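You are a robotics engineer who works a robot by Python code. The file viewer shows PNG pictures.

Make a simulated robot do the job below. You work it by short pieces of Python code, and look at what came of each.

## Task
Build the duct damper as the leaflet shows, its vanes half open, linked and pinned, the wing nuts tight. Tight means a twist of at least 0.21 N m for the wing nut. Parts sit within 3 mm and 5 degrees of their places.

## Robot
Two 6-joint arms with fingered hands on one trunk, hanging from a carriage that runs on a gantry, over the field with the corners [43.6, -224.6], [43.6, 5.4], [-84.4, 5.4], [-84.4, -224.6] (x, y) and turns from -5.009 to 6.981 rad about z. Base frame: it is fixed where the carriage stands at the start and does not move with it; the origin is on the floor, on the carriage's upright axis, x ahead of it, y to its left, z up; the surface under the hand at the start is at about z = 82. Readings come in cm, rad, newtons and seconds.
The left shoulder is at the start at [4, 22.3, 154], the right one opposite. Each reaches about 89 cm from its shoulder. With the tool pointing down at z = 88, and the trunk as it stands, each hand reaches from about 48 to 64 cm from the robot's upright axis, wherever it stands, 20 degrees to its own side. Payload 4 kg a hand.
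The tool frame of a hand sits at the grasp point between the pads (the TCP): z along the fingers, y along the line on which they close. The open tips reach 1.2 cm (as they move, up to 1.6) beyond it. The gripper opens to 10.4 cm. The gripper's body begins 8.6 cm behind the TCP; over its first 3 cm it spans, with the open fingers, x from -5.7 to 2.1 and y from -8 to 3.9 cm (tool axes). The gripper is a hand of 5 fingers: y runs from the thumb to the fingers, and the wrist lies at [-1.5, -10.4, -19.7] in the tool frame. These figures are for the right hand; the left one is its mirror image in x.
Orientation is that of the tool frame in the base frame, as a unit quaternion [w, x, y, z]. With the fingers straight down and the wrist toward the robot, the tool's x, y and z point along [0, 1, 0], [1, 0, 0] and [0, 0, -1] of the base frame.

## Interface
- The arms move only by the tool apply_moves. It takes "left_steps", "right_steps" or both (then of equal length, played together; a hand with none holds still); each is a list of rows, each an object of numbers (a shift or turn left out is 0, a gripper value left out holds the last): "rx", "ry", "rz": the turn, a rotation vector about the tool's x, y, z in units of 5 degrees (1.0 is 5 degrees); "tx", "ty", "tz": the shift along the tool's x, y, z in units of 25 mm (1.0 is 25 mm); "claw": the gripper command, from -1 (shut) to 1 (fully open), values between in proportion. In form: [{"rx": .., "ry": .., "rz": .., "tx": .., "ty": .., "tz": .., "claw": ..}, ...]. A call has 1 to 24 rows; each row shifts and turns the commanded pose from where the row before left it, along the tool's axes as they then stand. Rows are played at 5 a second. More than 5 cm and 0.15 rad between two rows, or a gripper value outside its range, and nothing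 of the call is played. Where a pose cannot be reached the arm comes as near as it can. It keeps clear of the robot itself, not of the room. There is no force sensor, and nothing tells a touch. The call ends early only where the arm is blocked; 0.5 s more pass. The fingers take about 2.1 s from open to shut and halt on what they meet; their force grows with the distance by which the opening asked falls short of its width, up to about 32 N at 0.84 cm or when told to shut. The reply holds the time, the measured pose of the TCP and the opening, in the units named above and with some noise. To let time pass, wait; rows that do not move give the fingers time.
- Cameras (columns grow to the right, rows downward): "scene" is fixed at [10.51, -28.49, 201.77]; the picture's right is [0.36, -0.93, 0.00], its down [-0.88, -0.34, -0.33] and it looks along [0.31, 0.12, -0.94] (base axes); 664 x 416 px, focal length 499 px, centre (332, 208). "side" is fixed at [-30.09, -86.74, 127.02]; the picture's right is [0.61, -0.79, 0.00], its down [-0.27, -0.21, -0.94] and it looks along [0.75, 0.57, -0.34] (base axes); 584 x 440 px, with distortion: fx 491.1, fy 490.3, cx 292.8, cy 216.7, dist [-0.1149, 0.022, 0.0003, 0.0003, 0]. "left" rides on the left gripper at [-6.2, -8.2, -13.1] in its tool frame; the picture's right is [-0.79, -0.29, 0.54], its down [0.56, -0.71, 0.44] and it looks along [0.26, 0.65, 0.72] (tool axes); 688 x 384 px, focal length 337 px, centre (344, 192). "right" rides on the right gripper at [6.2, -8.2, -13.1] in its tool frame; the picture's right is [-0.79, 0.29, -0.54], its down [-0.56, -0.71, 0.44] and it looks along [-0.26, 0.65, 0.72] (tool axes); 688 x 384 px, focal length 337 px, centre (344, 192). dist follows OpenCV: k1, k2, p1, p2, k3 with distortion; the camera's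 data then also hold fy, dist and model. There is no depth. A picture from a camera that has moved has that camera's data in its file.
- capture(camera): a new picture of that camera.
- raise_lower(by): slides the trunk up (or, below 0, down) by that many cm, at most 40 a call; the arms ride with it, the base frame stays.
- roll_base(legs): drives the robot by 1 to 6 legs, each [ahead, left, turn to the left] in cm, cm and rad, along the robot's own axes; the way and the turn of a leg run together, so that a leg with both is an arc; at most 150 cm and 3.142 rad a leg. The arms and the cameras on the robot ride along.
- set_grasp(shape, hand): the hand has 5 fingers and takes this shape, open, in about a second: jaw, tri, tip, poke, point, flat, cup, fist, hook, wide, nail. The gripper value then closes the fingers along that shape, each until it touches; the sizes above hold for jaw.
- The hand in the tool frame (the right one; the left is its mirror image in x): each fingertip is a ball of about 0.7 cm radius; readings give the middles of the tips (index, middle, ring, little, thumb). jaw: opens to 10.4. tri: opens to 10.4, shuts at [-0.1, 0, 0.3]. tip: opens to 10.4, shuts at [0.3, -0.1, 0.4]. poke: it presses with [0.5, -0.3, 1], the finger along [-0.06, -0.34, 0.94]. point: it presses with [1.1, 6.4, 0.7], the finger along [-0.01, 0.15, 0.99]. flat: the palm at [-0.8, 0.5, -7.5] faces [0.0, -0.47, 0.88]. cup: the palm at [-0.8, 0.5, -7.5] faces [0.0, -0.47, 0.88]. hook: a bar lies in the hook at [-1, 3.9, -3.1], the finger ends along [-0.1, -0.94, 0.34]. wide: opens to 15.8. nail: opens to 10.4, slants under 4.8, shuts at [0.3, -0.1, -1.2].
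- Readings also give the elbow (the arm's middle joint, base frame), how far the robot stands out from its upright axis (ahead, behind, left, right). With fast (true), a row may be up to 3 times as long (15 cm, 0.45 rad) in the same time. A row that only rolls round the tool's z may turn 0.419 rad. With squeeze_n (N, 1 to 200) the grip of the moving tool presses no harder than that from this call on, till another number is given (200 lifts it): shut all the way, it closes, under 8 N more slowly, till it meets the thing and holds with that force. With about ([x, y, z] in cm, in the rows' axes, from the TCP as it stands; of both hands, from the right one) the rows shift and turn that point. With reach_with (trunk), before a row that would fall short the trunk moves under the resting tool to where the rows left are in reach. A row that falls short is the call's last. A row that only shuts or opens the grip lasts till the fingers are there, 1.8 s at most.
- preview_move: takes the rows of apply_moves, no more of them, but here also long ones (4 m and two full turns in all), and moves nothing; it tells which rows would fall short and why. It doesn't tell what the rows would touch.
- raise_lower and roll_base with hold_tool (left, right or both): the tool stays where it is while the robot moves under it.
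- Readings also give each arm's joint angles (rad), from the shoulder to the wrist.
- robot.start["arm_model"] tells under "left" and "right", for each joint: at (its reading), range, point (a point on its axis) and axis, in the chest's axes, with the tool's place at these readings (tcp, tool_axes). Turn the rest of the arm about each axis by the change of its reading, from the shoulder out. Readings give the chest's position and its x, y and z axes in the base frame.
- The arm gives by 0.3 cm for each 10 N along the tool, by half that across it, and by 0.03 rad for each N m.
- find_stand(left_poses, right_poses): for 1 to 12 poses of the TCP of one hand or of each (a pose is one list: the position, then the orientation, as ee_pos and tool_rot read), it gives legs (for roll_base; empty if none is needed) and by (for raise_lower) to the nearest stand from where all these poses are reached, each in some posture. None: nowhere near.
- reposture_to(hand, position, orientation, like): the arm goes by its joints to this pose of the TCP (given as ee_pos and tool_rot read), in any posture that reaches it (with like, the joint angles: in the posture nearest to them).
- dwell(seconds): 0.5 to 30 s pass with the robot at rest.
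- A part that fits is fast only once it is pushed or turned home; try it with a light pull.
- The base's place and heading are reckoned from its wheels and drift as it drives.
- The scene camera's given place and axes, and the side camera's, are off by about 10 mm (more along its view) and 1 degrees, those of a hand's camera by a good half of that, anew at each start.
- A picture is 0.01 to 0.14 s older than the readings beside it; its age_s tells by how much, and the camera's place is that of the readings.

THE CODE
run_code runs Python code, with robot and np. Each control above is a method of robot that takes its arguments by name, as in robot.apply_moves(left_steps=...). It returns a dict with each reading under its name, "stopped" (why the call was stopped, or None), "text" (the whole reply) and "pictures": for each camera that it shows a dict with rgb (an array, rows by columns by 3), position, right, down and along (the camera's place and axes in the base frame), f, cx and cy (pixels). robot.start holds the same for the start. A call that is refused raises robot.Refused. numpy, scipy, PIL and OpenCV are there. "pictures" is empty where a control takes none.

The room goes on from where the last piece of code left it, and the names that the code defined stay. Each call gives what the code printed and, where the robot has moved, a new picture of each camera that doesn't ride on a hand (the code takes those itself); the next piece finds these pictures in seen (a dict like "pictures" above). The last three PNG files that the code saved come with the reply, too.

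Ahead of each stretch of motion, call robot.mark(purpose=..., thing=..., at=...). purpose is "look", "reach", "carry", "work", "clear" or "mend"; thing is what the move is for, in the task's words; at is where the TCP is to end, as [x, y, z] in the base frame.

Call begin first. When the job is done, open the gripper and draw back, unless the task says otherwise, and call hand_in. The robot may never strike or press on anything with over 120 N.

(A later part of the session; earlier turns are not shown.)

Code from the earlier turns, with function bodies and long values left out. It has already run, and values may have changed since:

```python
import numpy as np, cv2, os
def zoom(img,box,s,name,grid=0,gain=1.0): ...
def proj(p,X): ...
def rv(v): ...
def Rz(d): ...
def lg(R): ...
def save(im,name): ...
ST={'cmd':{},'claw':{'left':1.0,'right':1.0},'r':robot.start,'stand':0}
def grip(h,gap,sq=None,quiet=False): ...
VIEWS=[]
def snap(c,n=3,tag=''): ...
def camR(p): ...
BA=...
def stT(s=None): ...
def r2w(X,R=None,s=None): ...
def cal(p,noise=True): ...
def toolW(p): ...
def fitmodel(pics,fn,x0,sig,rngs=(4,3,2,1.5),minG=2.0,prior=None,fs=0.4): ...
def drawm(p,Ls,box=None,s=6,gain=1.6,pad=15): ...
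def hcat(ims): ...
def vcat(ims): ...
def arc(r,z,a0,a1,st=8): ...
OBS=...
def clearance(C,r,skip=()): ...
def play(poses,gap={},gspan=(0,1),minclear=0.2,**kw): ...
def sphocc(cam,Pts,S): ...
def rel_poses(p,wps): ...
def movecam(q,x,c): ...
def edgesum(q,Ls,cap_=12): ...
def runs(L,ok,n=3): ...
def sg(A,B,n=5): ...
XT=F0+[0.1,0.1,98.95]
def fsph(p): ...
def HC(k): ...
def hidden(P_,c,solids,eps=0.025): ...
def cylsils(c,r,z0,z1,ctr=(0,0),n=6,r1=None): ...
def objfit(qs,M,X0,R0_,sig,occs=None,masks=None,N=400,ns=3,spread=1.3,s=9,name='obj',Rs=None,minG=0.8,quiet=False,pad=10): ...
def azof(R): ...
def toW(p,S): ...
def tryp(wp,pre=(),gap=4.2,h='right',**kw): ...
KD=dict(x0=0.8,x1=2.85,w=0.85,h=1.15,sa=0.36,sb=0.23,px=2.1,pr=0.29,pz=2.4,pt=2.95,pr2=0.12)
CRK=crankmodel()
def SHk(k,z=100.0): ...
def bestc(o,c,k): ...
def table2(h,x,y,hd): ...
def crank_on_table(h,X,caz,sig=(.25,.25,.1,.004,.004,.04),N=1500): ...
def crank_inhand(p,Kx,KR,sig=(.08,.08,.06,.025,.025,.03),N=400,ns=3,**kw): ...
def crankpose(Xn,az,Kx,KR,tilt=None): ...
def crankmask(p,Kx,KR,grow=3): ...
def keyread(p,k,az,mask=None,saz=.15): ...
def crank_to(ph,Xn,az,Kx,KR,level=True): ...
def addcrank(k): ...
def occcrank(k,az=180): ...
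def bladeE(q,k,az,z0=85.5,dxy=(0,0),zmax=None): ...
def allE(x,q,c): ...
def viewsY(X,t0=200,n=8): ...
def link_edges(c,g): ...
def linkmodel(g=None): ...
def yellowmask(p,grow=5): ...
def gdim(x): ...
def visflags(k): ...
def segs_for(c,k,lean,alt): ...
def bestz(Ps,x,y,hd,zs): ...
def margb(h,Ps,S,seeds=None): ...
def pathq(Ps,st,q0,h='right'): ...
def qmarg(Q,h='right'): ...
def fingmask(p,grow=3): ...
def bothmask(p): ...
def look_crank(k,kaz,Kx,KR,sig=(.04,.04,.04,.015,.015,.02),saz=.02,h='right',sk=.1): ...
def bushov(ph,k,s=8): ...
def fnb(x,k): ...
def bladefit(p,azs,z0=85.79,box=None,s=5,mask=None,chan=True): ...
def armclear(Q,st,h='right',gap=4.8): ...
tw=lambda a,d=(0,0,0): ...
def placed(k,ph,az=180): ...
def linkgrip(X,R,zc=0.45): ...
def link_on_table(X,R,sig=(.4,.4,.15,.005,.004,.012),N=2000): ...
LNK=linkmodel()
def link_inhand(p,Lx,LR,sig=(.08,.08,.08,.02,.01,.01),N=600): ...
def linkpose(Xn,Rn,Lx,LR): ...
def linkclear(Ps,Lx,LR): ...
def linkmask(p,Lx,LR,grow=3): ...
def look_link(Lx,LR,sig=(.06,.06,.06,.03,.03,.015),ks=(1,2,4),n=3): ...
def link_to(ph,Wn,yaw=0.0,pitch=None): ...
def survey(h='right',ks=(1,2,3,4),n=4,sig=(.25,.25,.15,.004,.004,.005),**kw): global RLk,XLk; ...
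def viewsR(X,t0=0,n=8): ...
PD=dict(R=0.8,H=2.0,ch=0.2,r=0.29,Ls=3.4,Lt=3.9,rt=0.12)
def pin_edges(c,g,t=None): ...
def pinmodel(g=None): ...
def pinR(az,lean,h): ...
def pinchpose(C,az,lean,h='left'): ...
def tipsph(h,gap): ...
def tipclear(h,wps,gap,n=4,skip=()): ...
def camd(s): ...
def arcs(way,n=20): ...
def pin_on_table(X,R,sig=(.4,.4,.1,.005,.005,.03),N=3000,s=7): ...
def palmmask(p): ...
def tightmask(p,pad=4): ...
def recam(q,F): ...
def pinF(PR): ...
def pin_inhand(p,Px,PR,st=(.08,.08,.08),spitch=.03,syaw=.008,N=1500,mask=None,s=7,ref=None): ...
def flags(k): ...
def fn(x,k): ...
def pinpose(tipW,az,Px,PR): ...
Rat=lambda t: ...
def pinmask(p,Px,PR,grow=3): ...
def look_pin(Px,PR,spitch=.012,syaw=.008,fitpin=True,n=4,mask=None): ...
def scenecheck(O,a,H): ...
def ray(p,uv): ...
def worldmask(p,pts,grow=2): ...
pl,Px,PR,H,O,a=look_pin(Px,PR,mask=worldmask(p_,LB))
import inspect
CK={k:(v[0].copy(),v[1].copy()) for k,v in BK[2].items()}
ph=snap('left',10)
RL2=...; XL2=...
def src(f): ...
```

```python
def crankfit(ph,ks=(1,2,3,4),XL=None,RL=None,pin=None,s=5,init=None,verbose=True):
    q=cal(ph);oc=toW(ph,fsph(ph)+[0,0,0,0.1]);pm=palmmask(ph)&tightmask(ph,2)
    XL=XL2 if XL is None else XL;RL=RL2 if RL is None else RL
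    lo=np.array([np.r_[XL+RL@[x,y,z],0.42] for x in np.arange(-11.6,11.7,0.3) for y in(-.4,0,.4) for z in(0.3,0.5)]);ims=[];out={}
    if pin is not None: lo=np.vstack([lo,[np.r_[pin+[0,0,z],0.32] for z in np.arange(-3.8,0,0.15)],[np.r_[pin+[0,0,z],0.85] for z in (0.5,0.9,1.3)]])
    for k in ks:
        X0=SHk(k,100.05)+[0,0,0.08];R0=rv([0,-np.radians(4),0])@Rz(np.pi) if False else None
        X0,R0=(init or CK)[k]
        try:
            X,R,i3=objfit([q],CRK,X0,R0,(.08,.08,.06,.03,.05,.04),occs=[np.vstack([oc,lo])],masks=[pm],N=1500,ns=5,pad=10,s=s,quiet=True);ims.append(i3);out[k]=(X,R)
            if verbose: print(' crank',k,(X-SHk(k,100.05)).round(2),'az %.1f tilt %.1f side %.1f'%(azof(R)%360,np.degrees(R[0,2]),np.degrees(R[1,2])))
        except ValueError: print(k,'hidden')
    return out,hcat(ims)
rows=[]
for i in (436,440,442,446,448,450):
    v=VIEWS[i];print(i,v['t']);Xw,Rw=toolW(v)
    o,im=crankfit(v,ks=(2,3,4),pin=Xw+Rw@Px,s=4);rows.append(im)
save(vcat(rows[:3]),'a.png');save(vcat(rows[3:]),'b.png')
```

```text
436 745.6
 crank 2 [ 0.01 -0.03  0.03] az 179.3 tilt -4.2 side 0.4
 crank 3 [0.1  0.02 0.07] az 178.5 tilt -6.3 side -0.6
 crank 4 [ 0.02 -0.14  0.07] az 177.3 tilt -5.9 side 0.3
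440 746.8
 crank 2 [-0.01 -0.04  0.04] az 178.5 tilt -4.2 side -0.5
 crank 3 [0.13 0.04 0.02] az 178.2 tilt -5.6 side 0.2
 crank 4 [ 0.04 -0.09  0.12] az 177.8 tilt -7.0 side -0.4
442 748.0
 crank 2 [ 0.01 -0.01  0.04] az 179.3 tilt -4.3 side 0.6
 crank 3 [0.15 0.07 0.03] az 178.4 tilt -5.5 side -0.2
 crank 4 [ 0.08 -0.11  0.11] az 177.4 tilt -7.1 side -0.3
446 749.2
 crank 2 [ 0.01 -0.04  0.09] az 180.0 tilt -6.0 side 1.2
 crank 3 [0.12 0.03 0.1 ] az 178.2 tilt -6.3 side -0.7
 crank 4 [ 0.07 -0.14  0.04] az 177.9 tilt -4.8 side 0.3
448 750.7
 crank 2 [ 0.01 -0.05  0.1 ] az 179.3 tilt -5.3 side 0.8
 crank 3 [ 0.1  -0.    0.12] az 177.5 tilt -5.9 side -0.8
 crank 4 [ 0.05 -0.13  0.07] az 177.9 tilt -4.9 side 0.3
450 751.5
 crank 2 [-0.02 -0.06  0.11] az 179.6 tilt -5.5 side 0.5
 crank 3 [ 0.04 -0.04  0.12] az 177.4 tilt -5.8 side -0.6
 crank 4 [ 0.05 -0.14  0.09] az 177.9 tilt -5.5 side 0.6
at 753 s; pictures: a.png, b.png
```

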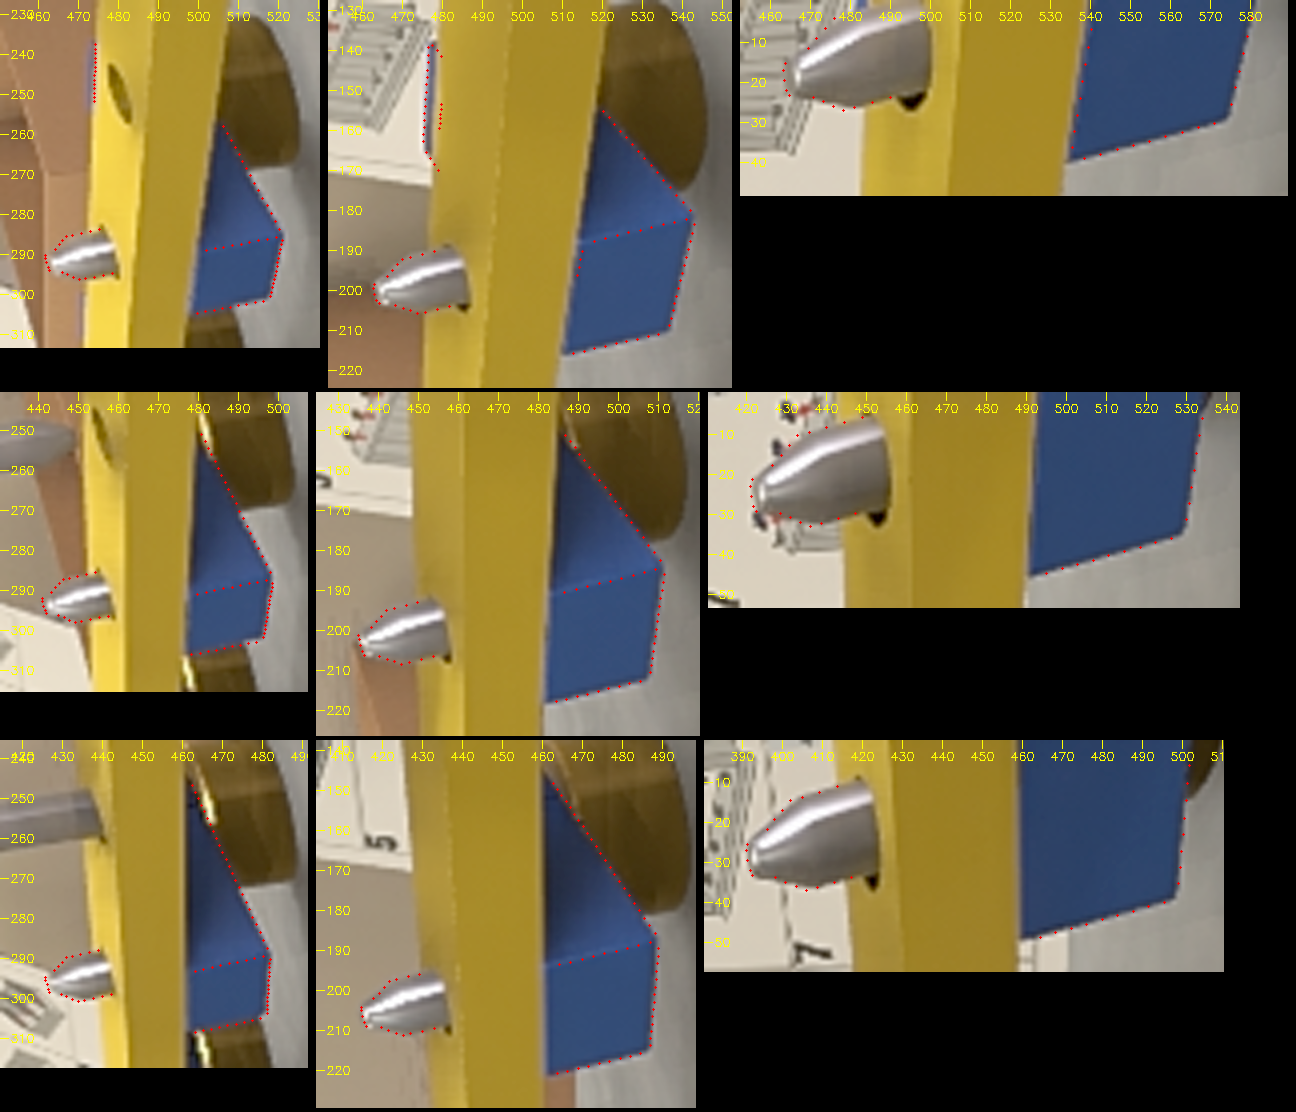

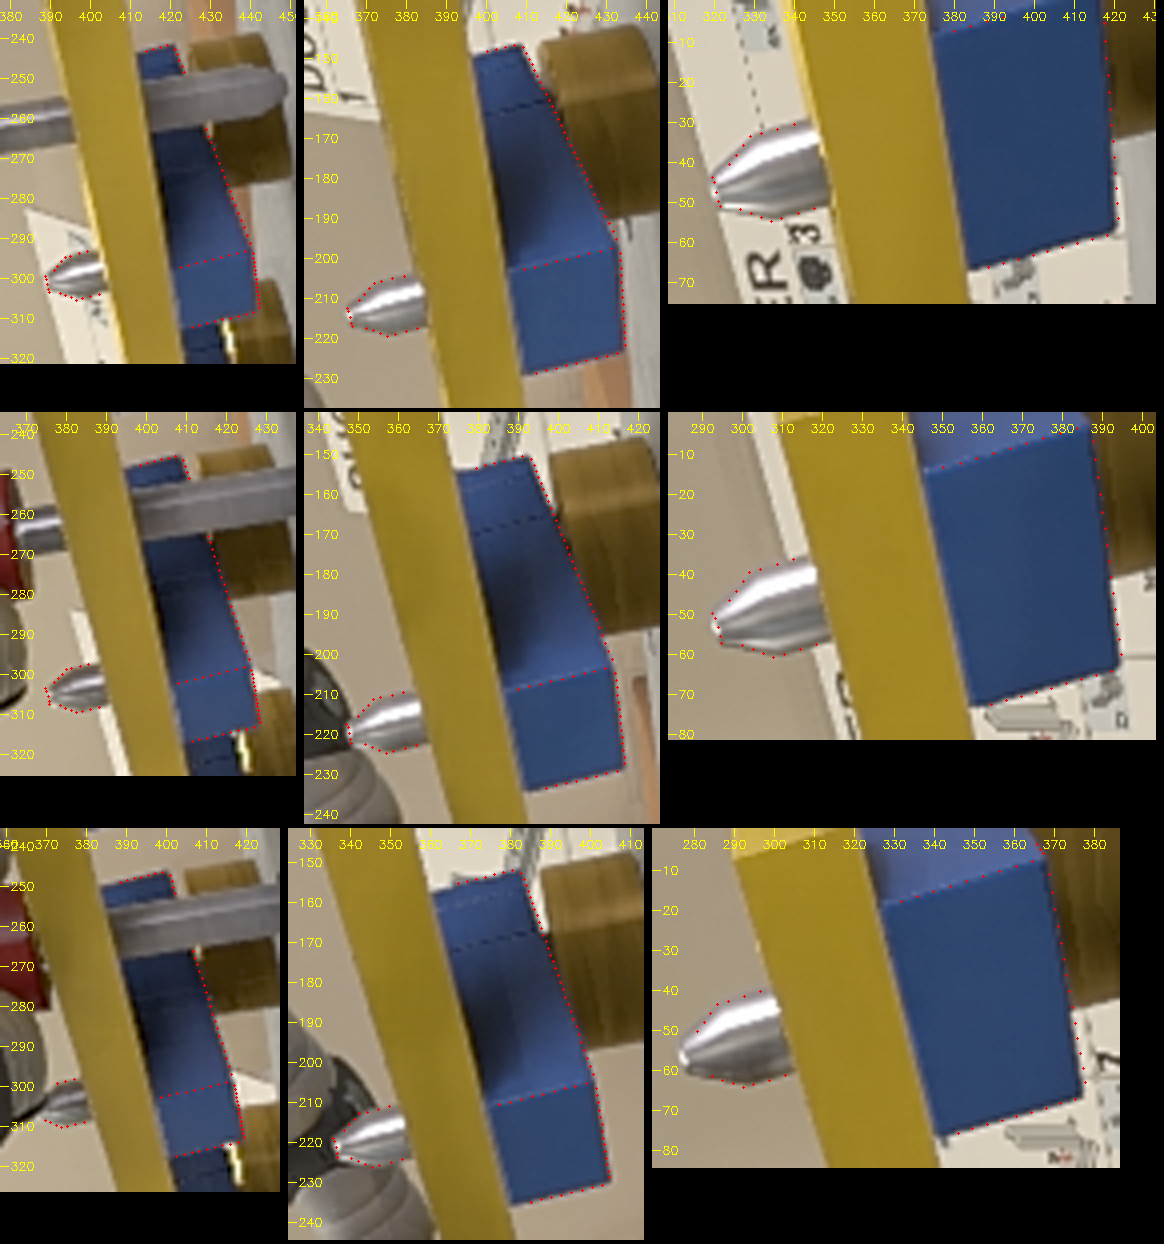

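```python
ims=[]
for i in (403,412,427):
    v=VIEWS[i];q=cal(v);row=[]
    for k in (1,2,3,4):
        u=proj(q,SHk(k,101)+[-0.8,0,0]);u0,v0=int(u[0]),int(u[1])
        if 45<u0<640 and 45<v0<340: row.append(zoom(v['rgb'],(u0-45,v0-45,u0+45,v0+45),5,None,10,1.2))
    ims.append(hcat(row))
save(vcat(ims),'a.png')
for i in (403,412):
    print(i);o,im=crankfit(VIEWS[i],XL=XL2+[0,0,50],s=4)
save(im,'b.png')
```

```text
403
 crank 1 [ 0.02  0.04 -0.01] az 182.8 tilt -2.6 side -0.3
 crank 2 [-0.01  0.05  0.1 ] az 179.3 tilt -4.6 side 0.6
 crank 3 [0.09 0.08 0.06] az 179.7 tilt -2.8 side -1.1
 crank 4 [-0.07 -0.09  0.08] az 178.8 tilt -4.9 side 1.0
412
 crank 1 [-0.03  0.05  0.01] az 183.9 tilt -2.9 side -0.6
 crank 2 [-0.01  0.02  0.08] az 178.6 tilt -5.0 side 1.0
 crank 3 [0.02 0.11 0.03] az 179.8 tilt -1.1 side -0.1
 crank 4 [-0.09 -0.11  0.14] az 176.9 tilt -8.7 side 0.3
at 753 s; pictures: a.png, b.png
```

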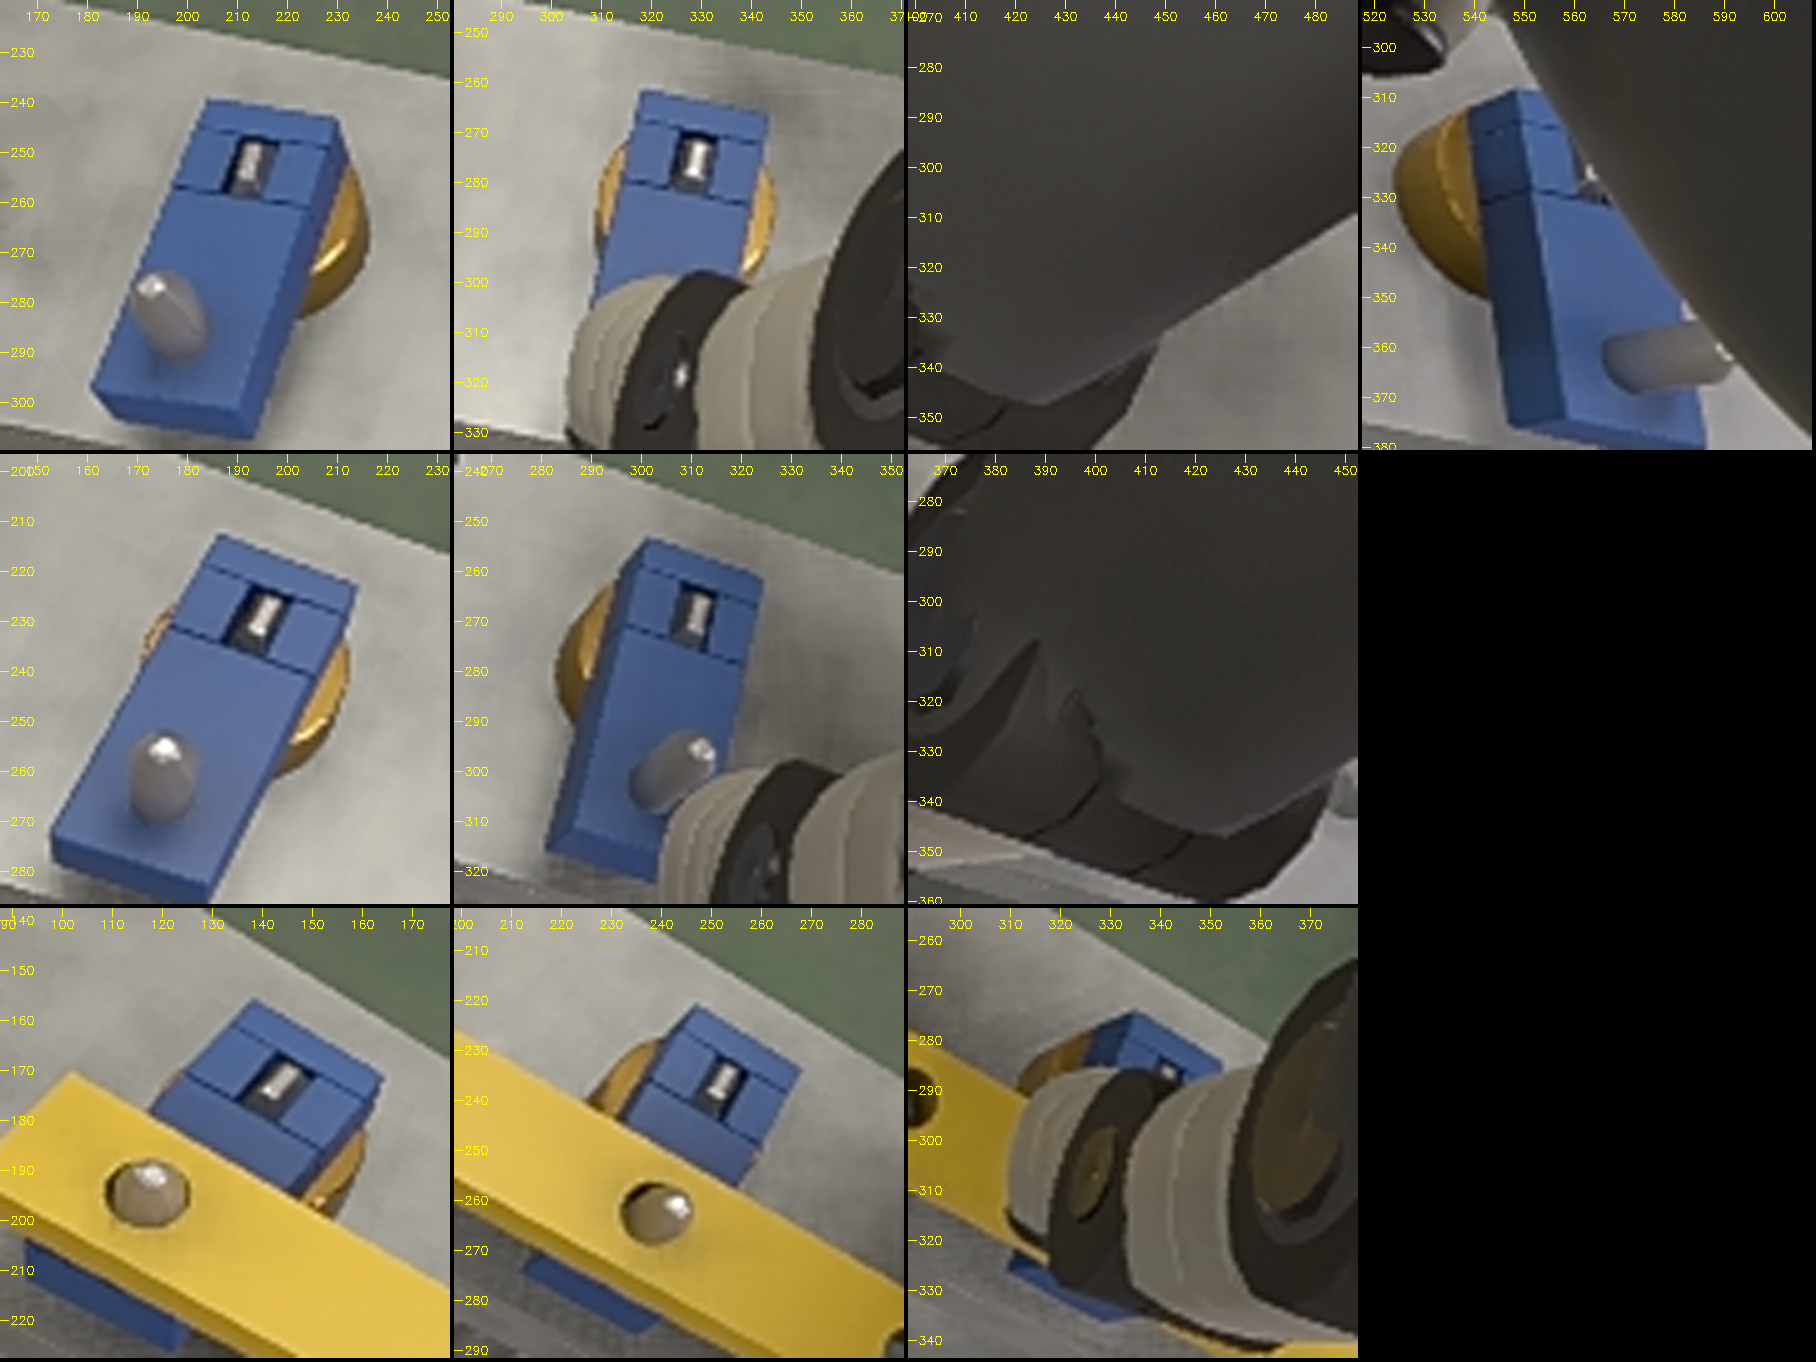

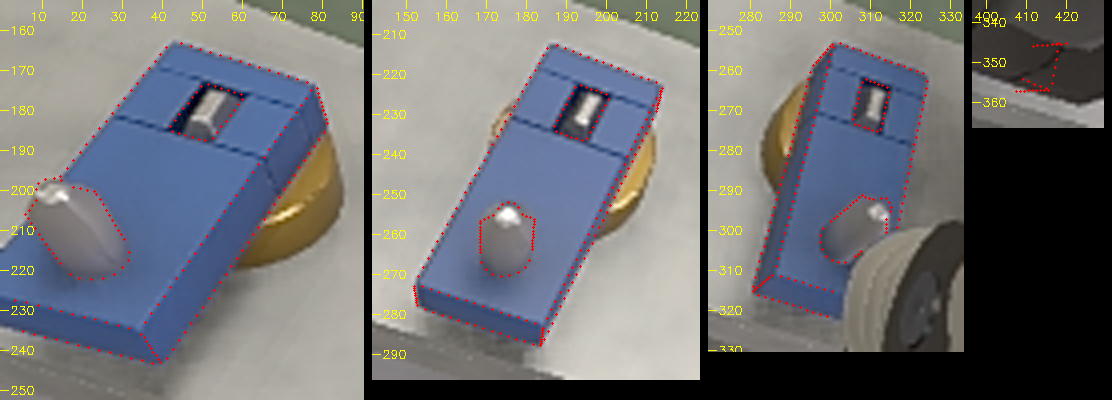

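```python
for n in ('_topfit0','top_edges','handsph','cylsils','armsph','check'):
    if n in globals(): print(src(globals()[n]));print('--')
print(KD,PD,XT,[ (k,globals()[k]) for k in ('TD','CD','RT','BD','LD') if k in globals()])
print({k:np.round(v,2).tolist() for k,v in list(OBS.items())[:20]})
for g in (1,3,5,7): print(g,tipsph('left',g).round(2).tolist())
print(stT(ST['stand']))
for v in VIEWS[428:]:
    if 'tips' in v: print(v['id'],v['tips'][[0,4]].round(2).tolist())
```

```text
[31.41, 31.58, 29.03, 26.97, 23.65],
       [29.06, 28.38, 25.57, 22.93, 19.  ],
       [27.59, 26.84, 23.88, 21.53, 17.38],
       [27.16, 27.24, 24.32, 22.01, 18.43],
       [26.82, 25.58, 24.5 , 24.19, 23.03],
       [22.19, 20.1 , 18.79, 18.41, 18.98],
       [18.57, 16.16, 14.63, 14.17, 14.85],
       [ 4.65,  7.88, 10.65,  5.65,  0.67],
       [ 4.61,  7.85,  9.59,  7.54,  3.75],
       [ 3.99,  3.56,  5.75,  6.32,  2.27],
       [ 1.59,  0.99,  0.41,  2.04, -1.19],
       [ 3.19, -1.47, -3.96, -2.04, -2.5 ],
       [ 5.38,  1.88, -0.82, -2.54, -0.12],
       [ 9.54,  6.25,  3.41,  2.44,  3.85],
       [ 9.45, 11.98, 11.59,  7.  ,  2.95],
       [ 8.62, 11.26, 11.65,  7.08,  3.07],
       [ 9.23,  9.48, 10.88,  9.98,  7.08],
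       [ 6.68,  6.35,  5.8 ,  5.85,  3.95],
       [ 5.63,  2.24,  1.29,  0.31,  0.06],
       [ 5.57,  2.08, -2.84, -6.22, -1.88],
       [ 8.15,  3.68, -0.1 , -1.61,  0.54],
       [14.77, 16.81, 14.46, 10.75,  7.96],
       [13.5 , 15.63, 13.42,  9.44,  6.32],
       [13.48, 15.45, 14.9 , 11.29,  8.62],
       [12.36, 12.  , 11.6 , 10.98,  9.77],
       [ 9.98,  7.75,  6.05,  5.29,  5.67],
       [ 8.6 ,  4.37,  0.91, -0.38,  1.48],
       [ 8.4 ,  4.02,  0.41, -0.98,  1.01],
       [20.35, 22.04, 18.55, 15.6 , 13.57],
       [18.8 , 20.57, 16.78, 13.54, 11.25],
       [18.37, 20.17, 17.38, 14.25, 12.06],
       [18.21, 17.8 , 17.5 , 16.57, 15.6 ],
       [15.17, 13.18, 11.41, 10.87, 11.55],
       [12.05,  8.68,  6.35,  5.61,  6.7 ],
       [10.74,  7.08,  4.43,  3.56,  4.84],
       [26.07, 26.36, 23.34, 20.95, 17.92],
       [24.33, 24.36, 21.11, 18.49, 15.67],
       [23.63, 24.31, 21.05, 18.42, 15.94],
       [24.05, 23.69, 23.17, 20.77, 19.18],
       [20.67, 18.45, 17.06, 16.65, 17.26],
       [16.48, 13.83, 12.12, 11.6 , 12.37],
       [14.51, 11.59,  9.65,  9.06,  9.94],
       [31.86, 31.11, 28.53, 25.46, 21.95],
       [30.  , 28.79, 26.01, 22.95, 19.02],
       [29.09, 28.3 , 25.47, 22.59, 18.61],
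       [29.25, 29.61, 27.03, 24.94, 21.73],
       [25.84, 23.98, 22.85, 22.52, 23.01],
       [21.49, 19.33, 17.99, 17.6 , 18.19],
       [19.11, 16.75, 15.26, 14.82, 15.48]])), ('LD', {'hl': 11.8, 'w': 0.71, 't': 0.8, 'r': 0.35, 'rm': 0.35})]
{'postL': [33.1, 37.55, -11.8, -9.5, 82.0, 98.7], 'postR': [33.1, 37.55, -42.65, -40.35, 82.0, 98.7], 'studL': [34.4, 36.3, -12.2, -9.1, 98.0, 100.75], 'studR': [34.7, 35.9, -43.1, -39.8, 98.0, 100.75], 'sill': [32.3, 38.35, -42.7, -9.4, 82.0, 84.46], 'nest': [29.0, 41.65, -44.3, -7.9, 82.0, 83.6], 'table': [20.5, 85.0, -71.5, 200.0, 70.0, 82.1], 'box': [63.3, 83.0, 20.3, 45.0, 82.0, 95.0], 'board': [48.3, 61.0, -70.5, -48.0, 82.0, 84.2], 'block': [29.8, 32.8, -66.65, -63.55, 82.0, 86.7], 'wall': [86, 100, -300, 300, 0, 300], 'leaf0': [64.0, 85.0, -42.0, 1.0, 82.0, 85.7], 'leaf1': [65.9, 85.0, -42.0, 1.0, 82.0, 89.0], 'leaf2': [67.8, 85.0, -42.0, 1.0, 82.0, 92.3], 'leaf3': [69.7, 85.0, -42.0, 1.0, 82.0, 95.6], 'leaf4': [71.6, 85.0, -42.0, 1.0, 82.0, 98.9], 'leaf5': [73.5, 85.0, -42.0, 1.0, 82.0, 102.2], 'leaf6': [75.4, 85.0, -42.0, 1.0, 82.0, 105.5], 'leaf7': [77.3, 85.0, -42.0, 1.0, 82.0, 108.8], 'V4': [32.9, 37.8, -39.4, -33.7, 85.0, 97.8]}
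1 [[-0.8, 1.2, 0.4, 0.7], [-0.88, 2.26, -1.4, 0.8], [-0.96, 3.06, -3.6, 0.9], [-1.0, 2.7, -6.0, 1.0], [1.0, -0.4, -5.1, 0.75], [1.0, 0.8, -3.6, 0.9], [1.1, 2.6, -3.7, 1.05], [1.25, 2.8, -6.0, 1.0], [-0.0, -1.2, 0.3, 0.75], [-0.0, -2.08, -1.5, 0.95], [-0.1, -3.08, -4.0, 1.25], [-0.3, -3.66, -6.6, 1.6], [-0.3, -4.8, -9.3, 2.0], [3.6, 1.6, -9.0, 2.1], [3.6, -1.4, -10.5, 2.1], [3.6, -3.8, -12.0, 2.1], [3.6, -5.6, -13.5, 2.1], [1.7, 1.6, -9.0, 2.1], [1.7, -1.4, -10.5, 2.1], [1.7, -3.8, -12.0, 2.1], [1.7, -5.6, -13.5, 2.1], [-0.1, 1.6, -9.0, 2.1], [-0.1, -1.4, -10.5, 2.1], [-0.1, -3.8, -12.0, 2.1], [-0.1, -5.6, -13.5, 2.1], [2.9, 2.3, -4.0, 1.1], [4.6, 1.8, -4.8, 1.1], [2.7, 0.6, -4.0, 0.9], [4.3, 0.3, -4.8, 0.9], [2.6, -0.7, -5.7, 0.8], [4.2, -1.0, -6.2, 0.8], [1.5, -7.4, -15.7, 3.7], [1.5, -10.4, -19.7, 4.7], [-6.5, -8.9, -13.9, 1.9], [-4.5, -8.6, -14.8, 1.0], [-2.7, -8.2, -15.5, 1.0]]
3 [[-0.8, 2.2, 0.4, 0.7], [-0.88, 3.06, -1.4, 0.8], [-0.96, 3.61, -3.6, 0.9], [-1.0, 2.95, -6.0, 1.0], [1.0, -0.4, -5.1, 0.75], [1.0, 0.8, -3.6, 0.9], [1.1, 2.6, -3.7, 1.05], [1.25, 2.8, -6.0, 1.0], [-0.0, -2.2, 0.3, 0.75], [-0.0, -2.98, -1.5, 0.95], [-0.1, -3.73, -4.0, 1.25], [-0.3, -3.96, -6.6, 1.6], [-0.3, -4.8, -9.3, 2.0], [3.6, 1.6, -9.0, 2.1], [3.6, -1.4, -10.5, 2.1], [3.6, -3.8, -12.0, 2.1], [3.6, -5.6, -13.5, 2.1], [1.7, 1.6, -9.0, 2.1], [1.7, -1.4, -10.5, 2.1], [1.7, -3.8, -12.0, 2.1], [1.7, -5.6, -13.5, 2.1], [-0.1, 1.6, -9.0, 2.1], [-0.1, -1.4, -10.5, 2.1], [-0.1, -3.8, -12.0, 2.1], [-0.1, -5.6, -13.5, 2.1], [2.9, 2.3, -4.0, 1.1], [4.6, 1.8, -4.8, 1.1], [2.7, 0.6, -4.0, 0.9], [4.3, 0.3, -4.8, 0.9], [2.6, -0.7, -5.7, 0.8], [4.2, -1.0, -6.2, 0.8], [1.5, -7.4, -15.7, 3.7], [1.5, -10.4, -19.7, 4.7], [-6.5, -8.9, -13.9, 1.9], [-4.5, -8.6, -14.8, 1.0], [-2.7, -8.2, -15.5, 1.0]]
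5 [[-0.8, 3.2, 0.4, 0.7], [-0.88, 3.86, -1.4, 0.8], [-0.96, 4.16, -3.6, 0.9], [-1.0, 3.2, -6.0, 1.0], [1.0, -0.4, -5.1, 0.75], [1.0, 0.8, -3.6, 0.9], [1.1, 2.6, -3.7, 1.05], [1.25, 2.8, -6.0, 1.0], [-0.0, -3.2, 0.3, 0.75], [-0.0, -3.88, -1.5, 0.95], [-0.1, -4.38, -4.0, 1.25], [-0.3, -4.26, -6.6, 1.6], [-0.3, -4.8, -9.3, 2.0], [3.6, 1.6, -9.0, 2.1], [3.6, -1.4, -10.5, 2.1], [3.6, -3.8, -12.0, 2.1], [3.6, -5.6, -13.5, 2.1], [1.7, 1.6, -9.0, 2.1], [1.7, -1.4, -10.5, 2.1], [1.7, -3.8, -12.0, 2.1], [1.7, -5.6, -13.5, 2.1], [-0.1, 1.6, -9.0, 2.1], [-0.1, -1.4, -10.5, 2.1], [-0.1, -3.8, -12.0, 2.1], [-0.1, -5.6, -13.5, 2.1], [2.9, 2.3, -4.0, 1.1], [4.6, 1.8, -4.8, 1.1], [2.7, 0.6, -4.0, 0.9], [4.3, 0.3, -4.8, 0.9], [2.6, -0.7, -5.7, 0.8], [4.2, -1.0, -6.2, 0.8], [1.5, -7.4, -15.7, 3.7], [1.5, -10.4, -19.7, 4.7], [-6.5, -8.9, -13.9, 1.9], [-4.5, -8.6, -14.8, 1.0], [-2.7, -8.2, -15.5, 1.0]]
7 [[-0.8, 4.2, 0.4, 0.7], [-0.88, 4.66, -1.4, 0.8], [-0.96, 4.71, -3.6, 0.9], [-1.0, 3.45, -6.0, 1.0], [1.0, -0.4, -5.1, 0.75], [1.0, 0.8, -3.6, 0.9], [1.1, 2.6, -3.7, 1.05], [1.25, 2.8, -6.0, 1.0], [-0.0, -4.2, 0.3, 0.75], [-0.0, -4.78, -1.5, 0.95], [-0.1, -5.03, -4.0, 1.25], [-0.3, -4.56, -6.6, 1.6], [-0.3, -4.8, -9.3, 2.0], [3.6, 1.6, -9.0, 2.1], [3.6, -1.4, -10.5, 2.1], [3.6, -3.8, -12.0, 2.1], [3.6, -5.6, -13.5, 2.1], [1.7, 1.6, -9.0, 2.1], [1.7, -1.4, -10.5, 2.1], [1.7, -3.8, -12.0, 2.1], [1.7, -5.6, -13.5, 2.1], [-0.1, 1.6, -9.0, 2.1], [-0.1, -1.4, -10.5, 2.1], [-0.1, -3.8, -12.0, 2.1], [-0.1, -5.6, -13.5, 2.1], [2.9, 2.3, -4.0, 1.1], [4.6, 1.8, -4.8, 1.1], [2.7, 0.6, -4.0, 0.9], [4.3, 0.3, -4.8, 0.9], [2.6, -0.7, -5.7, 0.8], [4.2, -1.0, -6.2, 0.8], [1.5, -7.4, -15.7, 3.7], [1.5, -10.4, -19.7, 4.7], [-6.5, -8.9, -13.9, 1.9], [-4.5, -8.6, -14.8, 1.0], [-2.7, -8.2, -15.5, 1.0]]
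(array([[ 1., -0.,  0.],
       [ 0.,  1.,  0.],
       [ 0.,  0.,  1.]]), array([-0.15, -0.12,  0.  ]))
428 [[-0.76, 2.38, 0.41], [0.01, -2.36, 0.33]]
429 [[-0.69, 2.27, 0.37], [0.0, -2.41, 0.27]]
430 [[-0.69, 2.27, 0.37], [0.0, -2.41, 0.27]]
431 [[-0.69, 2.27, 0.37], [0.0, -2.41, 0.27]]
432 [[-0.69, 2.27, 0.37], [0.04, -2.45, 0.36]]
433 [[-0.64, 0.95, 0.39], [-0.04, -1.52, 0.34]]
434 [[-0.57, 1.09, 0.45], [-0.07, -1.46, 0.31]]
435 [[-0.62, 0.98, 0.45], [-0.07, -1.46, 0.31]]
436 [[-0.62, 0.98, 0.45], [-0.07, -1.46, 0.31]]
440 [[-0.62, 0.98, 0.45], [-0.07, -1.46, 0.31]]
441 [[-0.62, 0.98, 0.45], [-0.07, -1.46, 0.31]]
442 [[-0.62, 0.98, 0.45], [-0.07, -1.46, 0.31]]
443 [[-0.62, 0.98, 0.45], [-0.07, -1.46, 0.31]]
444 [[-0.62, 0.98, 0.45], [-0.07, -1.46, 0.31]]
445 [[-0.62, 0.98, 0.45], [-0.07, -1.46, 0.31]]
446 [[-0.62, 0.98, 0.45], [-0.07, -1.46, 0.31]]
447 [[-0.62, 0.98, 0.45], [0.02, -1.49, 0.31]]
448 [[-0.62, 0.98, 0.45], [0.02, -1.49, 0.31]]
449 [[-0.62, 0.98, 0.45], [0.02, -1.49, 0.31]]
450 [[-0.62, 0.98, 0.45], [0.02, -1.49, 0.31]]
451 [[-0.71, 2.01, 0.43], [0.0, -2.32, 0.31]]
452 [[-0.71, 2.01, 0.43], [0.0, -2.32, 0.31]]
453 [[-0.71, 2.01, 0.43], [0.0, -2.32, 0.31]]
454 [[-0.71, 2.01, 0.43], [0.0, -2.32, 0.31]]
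at 753 s; pictures: none, as the robot has not moved
```

```python
from scipy.spatial import ConvexHull
def hullsolid(P):
    h=ConvexHull(P);eq=np.unique(h.equations.round(5),axis=0);return (eq[:,:3],eq[:,3])
def tsolid(s,X,R): n=s[0]@R.T;return (n,s[1]-n@X)
def cylP(r,z0,z1,n=20): a=np.linspace(0,2*np.pi,n,endpoint=False);return np.vstack([np.c_[r*np.cos(a),r*np.sin(a),np.full(n,z)] for z in(z0,z1)])
BUSH_S=hullsolid(cylP(1.06,0,1.09));PINH_S=hullsolid(cylP(.79,0,1.8));PINS_S=hullsolid(cylP(.30,-3.0,0))
CHAN_S=hullsolid(np.array([[sx*2.8,sy*16.6,z] for sx in(1,-1) for sy in(1,-1) for z in(0,-1.4)]))
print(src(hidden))
ZB=100.05
def crankpose(k,x):  # x: dx,dy,daz,tilt(forward +),side,dz
    R=rv([0,-x[3],0])@rv([x[4],0,0])@Rz(np.pi+x[2]) if abs(Rz(np.pi)[0,0]+1)<1e-6 else rv([0,-x[3],0])@rv([x[4],0,0])@rv([0,0,np.pi+x[2]])
    return SHk(k,ZB)+[x[0],x[1],1.03*abs(np.sin(x[3]))+x[5]],R
def linkpose(x): return np.array([XT[0]-2.1,XT[1],101.12])+x[:3],rv([0,-x[5],0])@rv([x[4],0,0])@rv([0,0,-np.pi/2+x[3]])
SF={'k':{k:np.array([.04,0,0,.1,0,0.]) for k in(1,2,3,4)},'l':np.array([-.14,0,-.1,0,0,.09]),'pin':np.array([33.18,-25.96,101.87])}
SF['k'][3][2]=-.04;SF['k'][4][2]=-.035;SF['k'][4][1]=-.1
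def sidefit(p,ns=5,s=4,sigc=(.15,.15,.12,.003,.003,.004),keep=True,box=None,ks=(1,2,3,4),tilt0=None,extra_mask=None,store=True):
    if not keep: BA['view'].pop(p['id'],None)
    q=cal(p);c=q['position'].copy();pm=palmmask(p)&tightmask(p,3);oc=toW(p,fsph(p)+[0,0,0,0.12])
    if extra_mask is not None: pm=pm|extra_mask
    pr=np.r_[np.zeros(6),np.concatenate([np.r_[SF['k'][k]] for k in(1,2,3,4)]),SF['l'],np.zeros(8)]
    sig=np.r_[sigc,np.tile([.06,.06,.035,.07,.012,.015],4),[.1,.08,.08,.008,.005,.05],np.full(8,.04)]
    def un(x): return {k:crankpose(k,x[6*k:6*k+6]) for k in(1,2,3,4)},linkpose(x[30:36]),{k:SHk(k,98.95)+np.r_[x[34+2*k:36+2*k],0] for k in(1,2,3,4)}
    def build(x):
        K,Lk,B=un(x);q2=movecam(q,x[:6],c);c2=q2['position'];I=np.eye(3)
        sol={('K',k):[tsolid(s_,*K[k]) for s_ in CRK['solids']] for k in K};sol['L']=[tsolid(s_,*Lk) for s_ in LNK['solids']]
        sol.update({('B',k):[tsolid(BUSH_S,B[k],I)] for k in B});sol['C']=[tsolid(CHAN_S,XT,I)];sol['P']=[tsolid(PINH_S,SF['pin'],I),tsolid(PINS_S,SF['pin'],I)]
        out=[]
        def add(key,E,X,R,own=None):
            so=[s_ for kk,v in sol.items() if kk!=key for s_ in v]
            for L in E:
                Lw=L@R.T+X;d=(c2-Lw);d/=np.linalg.norm(d,axis=1)[:,None];ok=~hidden(Lw+0.06*d,c2,so)&~sphocc(c2,Lw,oc)
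                if own is not None: ok&=~hidden(L,R.T@(c2-X),own)
                uv=proj(q2,Lw);ok&=(uv[:,0]>3)&(uv[:,0]<684)&(uv[:,1]>3)&(uv[:,1]<380)&((Lw-c2)@q2['along']>3)
                ok[ok]=~pm[uv[ok,1].round().astype(int),uv[ok,0].round().astype(int)]
                out.extend((key,r_) for r_ in runs(L,ok))
        for k in ks:
            X,R=K[k];add(('K',k),CRK['edges'](R.T@(c2-X)),X,R,CRK['solids'])
            add(('B',k),cylsils(c2-B[k],1.075,0.15,0.95,n=7),B[k],I)
            v=c2-B[k];av=np.degrees(np.arctan2(v[1],v[0]));add(('B',k),[arc(1.075,0.01,av-70,av+70,14)],B[k],I)
        X,R=Lk;add('L',[L for L in LNK['edges'](R.T@(c2-X)) if np.ptp(L[:,0])>2 or np.abs(L[:,0]).min()>11.5],X,R,LNK['solids'])
        add('C',[sg([-2.8,-16.3,-1.4],[-2.8,16.3,-1.4],50)],XT,I)
        return out
    def mk(parts):
        def fn(x,_):
            K,Lk,B=un(x);Rn=rv(x[3:6]);o=[]
            for key,L in parts:
                if key=='L': W=L@Lk[1].T+Lk[0]
                elif key=='C': W=L+XT
                elif key[0]=='K': W=L@K[key[1]][1].T+K[key[1]][0]
                else: W=L+B[key[1]]
                o.append((W-c-x[:3])@Rn+c)
            return o
        return fn
    rs=np.random.RandomState(0);res=[]
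    for i in range(ns):
        x=pr.copy()
        if i: x[:6]+=rs.randn(6)*sig[:6]*0.5
        if tilt0 is not None:
            for k,t in tilt0.items(): x[6*k+3]=t
        for rg in((4,3,2),(1.5,1.2)):
            fn=mk(build(x));x,sd,e=fitmodel([q],fn,x,sig,rngs=rg,minG=0.9,prior=pr)
        res.append((edgesum(q,fn(x,0))-0.01*np.sum(((x-pr)/sig)**2),x,sd,e,fn))
    sc,x,sd,e,fn=max(res,key=lambda r:r[0]);print('cam nudge',x[:3],np.degrees(x[3:6]),'sd',sd[:3],'rms %.2f'%e,np.round(sorted(r[0] for r in res)[::-1],1))
    for k in(1,2,3,4):
        v=x[6*k:6*k+6];print(' crank %d dx %.2f dy %.2f dz %.2f az %.1f TILT %.1f (sd %.1f) side %.1f | bush'%(k,v[0],v[1],v[5],180+np.degrees(v[2]),np.degrees(v[3]),np.degrees(sd[6*k+3]),np.degrees(v[4])),x[34+2*k:36+2*k].round(2))
    print(' link',x[30:33].round(2),'yaw,pitch,roll',np.degrees(x[33:36]).round(1),'sd roll %.1f'%np.degrees(sd[35]))
    im=drawm(q,fn(x,0),box,s,1.3)
    if store:
        q2=movecam(q,x[:6],c);q0=cal(p,noise=False);A,_=stT(p['stand']);BA['view'][p['id']]=np.r_[A.T@(q2['position']-q0['position']),A.T@lg(camR(q2)@camR(q0).T)]
    return x,im
import time;t0=time.time()
xs,im=sidefit(ph,ns=3,box=(270,0,480,384));save(im,'a.png');print(time.time()-t0)
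```

```text
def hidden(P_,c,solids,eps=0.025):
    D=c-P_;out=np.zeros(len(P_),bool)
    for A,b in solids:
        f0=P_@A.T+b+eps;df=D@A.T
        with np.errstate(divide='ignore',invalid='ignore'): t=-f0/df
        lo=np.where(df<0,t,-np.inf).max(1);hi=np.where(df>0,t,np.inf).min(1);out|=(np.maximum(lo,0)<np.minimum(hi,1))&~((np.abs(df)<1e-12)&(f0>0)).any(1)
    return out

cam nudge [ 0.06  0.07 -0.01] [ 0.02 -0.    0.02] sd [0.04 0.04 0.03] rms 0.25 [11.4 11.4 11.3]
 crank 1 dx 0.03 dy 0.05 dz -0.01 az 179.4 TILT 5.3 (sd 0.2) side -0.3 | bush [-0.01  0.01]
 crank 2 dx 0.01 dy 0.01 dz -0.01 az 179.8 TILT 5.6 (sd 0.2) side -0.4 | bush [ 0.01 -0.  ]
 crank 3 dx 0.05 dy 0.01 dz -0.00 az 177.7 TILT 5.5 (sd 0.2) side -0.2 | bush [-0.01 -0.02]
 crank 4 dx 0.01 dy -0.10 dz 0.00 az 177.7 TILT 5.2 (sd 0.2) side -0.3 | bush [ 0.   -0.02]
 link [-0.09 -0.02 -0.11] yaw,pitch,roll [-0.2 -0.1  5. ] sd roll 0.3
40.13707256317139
at 753 s; pictures: a.png
```

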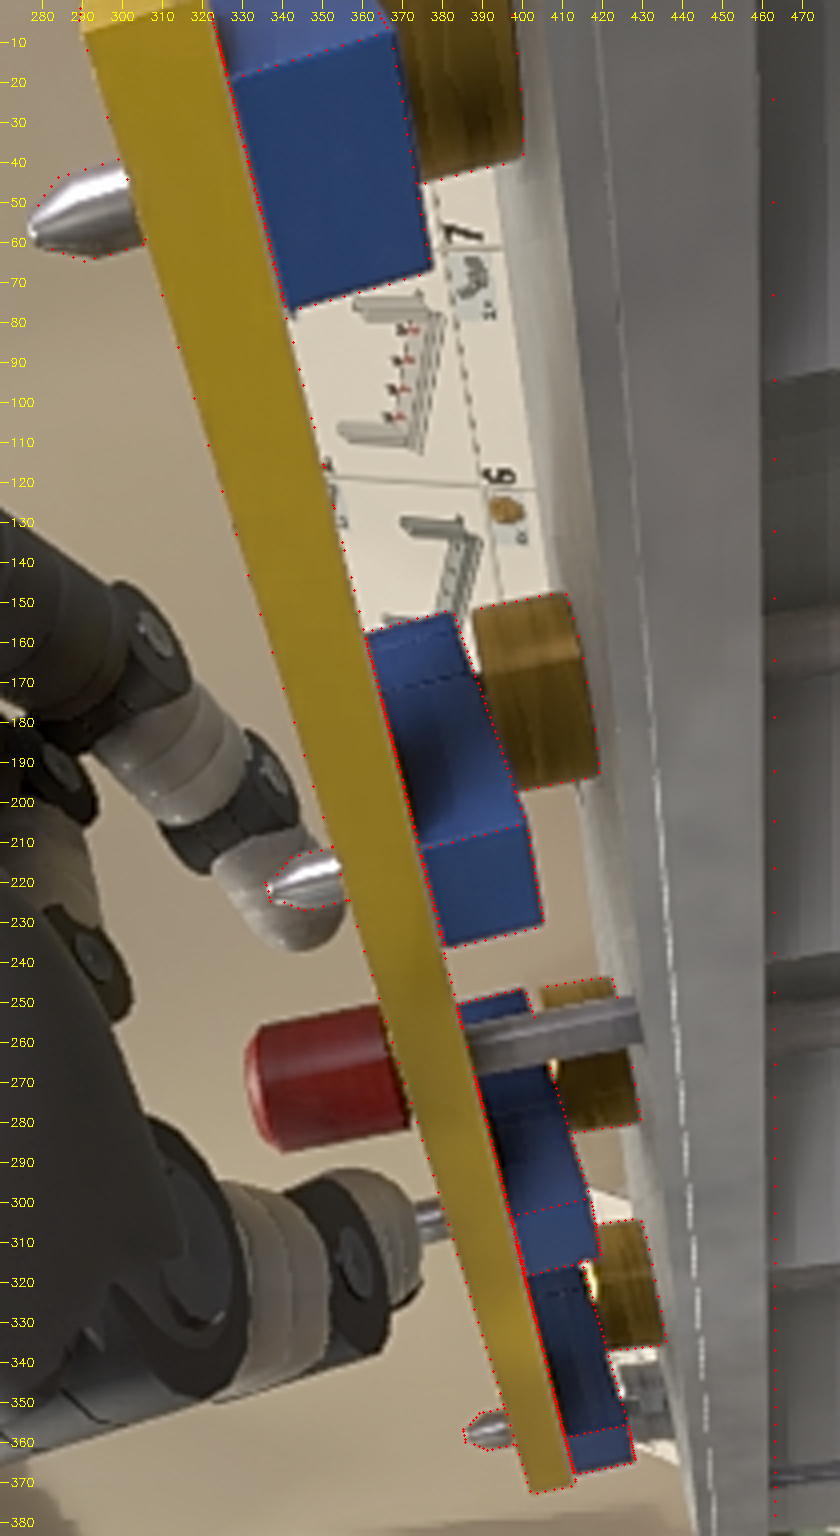

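```python
for k in(1,2,3,4): SF['k'][k]=xs[6*k:6*k+6].copy()
SF['l']=xs[30:36].copy()
OBS['red']=(32.4,34.0,-26.75,-25.15,101.8,103.7)
OBS['link']=(32.45,34.0,-37.8,-14.1,101,101.95)
OBS['chan']=(32.6,38.25,-42.6,-9.35,97.6,98.95)
for k in(1,2,3,4):
    y=SHk(k)[1];OBS['P%d'%k]=(32.8,33.65,y-.35,y+.35,101,102.85);OBS['S%d'%k]=(35.1,35.8,y-.25,y+.25,97,101.1)
Xw,Rw=toolW(ph);print(Xw,Rw)
def idx(g): return np.array([-0.78,0.62+g/2,0.4])
def pressX(k,R,g,dx=0.55,z=101.12+0.7): return SHk(k,z)+[dx,0,0]-R@idx(g)
res=[]
for roll in(0,8,16,24,32):
  for yaw in(-15,0,15,30):
    for pit in(-5,0,8,16):
      R=rv([0,0,np.radians(yaw)])@rv(-np.radians(pit)*np.array([.97,-.25,0]))@rv(np.radians(roll)*Rw[:,2])@Rw
      for g in(3,5,6.5):
        S=tipsph('left',g);cl=[]
        for k in(1,2,3,4):
            C=np.array([S[:,:3]@R.T+pressX(k,R,g)+[dx,0,-0.1] for dx in(0.1,-0.4)]);D,names=clearance(C,S[:,3]);D[:,0]=9;m=D.min(0)
            cl.append(m.min())
        cam=pressX(3,R,g)+R@[-6.2,-8.2,-13.1]
        res.append((min(cl),roll,yaw,pit,g,np.round(cl,2),(cam-SHk(3,0)).round(1)))
res.sort(key=lambda r:-r[0])
for r_ in [r_ for r_ in res if r_[6][2]<103.5][:25]: print(r_)
print([r_ for r_ in res if r_[1:4]==(0,0,0)])
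```

```text
[ 33.25 -26.34 103.16] [[-0.16  0.96  0.24]
 [ 0.39 -0.17  0.9 ]
 [ 0.91  0.24 -0.35]]
(np.float64(0.710250543276315), 0, 0, 16, 5, array([1.  , 0.71, 1.  , 1.  ]), array([-12.8, -12.7, 103.3]))
(np.float64(0.5977165768670681), 0, 0, 16, 6.5, array([0.97, 0.6 , 0.97, 0.97]), array([-13.5, -12.6, 103.2]))
(np.float64(0.4999448613341507), 8, 0, 8, 5, array([0.83, 0.5 , 0.83, 0.83]), array([-13.6, -11.8, 102.4]))
(np.float64(0.4736913898819348), 24, 15, 0, 6.5, array([0.51, 0.47, 0.53, 0.53]), array([-12.2, -13.8, 103.4]))
(np.float64(0.4405349647376753), 24, 30, 0, 5, array([0.44, 0.44, 0.44, 0.44]), array([ -7.5, -16.5, 103.3]))
(np.float64(0.4310472783289385), 24, 30, 0, 6.5, array([0.43, 0.43, 0.43, 0.43]), array([ -8.2, -16.7, 103.4]))
(np.float64(0.41770133779094754), 8, 0, 8, 6.5, array([0.8 , 0.42, 0.8 , 0.8 ]), array([-14.3, -11.6, 102.3]))
(np.float64(0.41545397853273613), 0, 15, 16, 5, array([0.95, 0.42, 0.95, 0.95]), array([ -9. , -15.7, 103.3]))
(np.float64(0.40626266223441687), 0, 30, 16, 5, array([0.46, 0.41, 0.93, 0.93]), array([ -4.7, -17.6, 103.3]))
(np.float64(0.3949189755592366), 24, 15, 0, 5, array([0.39, 0.51, 0.51, 0.51]), array([-11.5, -13.9, 103.3]))
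(np.float64(0.3674777816355238), 24, 0, 0, 3, array([0.45, 0.37, 0.45, 0.46]), array([-13.7, -10.6, 103.1]))
(np.float64(0.34410239272242504), 8, 15, 8, 5, array([0.76, 0.34, 0.76, 0.76]), array([-10.1, -15.1, 102.4]))
(np.float64(0.34410239272242504), 8, 30, 8, 5, array([0.72, 0.34, 0.72, 0.72]), array([ -5.8, -17.3, 102.4]))
(np.float64(0.3223748989613128), 24, 0, 0, 6.5, array([0.36, 0.32, 0.36, 0.59]), array([-15.4, -10. , 103.4]))
(np.float64(0.30980170601918067), 24, 30, -5, 6.5, array([0.31, 0.34, 0.34, 0.34]), array([ -8.2, -16.7, 102.2]))
(np.float64(0.26679548926778407), 8, 15, 8, 6.5, array([0.75, 0.27, 0.75, 0.75]), array([-10.8, -15.1, 102.3]))
(np.float64(0.26679548926778407), 8, 30, 8, 6.5, array([0.68, 0.27, 0.68, 0.68]), array([ -6.5, -17.5, 102.3]))
(np.float64(0.25618898907047194), 16, 30, 0, 6.5, array([0.48, 0.26, 0.48, 0.48]), array([ -7.5, -17.1, 101.7]))
(np.float64(0.2538664063939794), 16, 30, 0, 5, array([0.48, 0.25, 0.5 , 0.5 ]), array([ -6.8, -16.9, 101.7]))
(np.float64(0.2526629755590871), 0, 15, 16, 6.5, array([0.93, 0.25, 0.93, 0.93]), array([ -9.8, -15.8, 103.2]))
(np.float64(0.251881550891602), 0, 30, 16, 6.5, array([0.89, 0.25, 0.89, 0.89]), array([ -5.3, -17.9, 103.2]))
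(np.float64(0.24762146582799072), 24, 0, 0, 5, array([0.25, 0.25, 0.25, 0.6 ]), array([-14.7, -10.3, 103.3]))
(np.float64(0.21360220773683314), 16, 0, 0, 5, array([0.26, 0.21, 0.26, 0.65]), array([-14.3, -11. , 101.7]))
(np.float64(0.20593275280549328), 16, 15, 0, 6.5, array([0.21, 0.24, 0.56, 0.56]), array([-11.7, -14.4, 101.7]))
(np.float64(0.19501135611058085), 16, 0, 0, 6.5, array([0.3 , 0.2 , 0.3 , 0.62]), array([-15. , -10.8, 101.7]))
[(np.float64(-0.17807027367802564), 0, 0, 0, 3, array([-0.1 , -0.18, -0.1 , -0.1 ]), array([-11.8, -12.6,  99.2])), (np.float64(-0.24155515068810685), 0, 0, 0, 6.5, array([ 0.17, -0.24,  0.17,  0.71]), array([-13.4, -12.3,  98.8])), (np.float64(-0.3899495189652279), 0, 0, 0, 5, array([ 0.23, -0.39,  0.3 ,  0.75]), array([-12.7, -12.5,  99. ]))]
at 753 s; pictures: none, as the robot has not moved
```

```python
RP=rv(-np.radians(15)*np.array([.97,-.25,0]))@Rw
G=5.0
Xt=pressX(3,RP,G)+[0,0,0.15+0.7]
wps=rel_poses(ph,[(Xw+[0,0,2.2],Rw),((Xw+Xt)/2+[0,0,2.8],rv(-np.radians(8)*np.array([.97,-.25,0]))@Rw),(Xt+[0,0,1.0],RP),(Xt,RP)])
print([w[0] for w in wps])
P3,Q=tryp(wps,gap=4.0,h='left',v=1.5)
print(tipclear('left',[(Xw,Rw)]+[(r2w(X),R) for X,R in P3],3.2),tipclear('left',[(r2w(X),R) for X,R in P3[2:]],5))
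```

```text
[array([ 33.49, -26.1 , 105.4 ]), array([ 33.25, -27.41, 105.86]), array([ 33.01, -28.71, 103.91]), array([ 33.01, -28.71, 102.91])]
left max err 0.01 margins [0.79 0.69 0.6  1.7  0.52 2.41] min|q5| 1.44 max dq 0.08 end [-0.35  0.28  0.    1.88 -0.96 -1.45  0.59]
7 rows
left clearance 1.50 row 6 sphere 0 K3
[(8, 0.34, 'red'), (0, 0.62, 'K3'), (9, 1.32, 'red'), (1, 1.6, 'K3')] [(0, 0.81, 'K3'), (8, 1.65, 'red'), (1, 1.88, 'K3'), (5, 2.43, 'P3')]
at 753 s; pictures: none, as the robot has not moved
```

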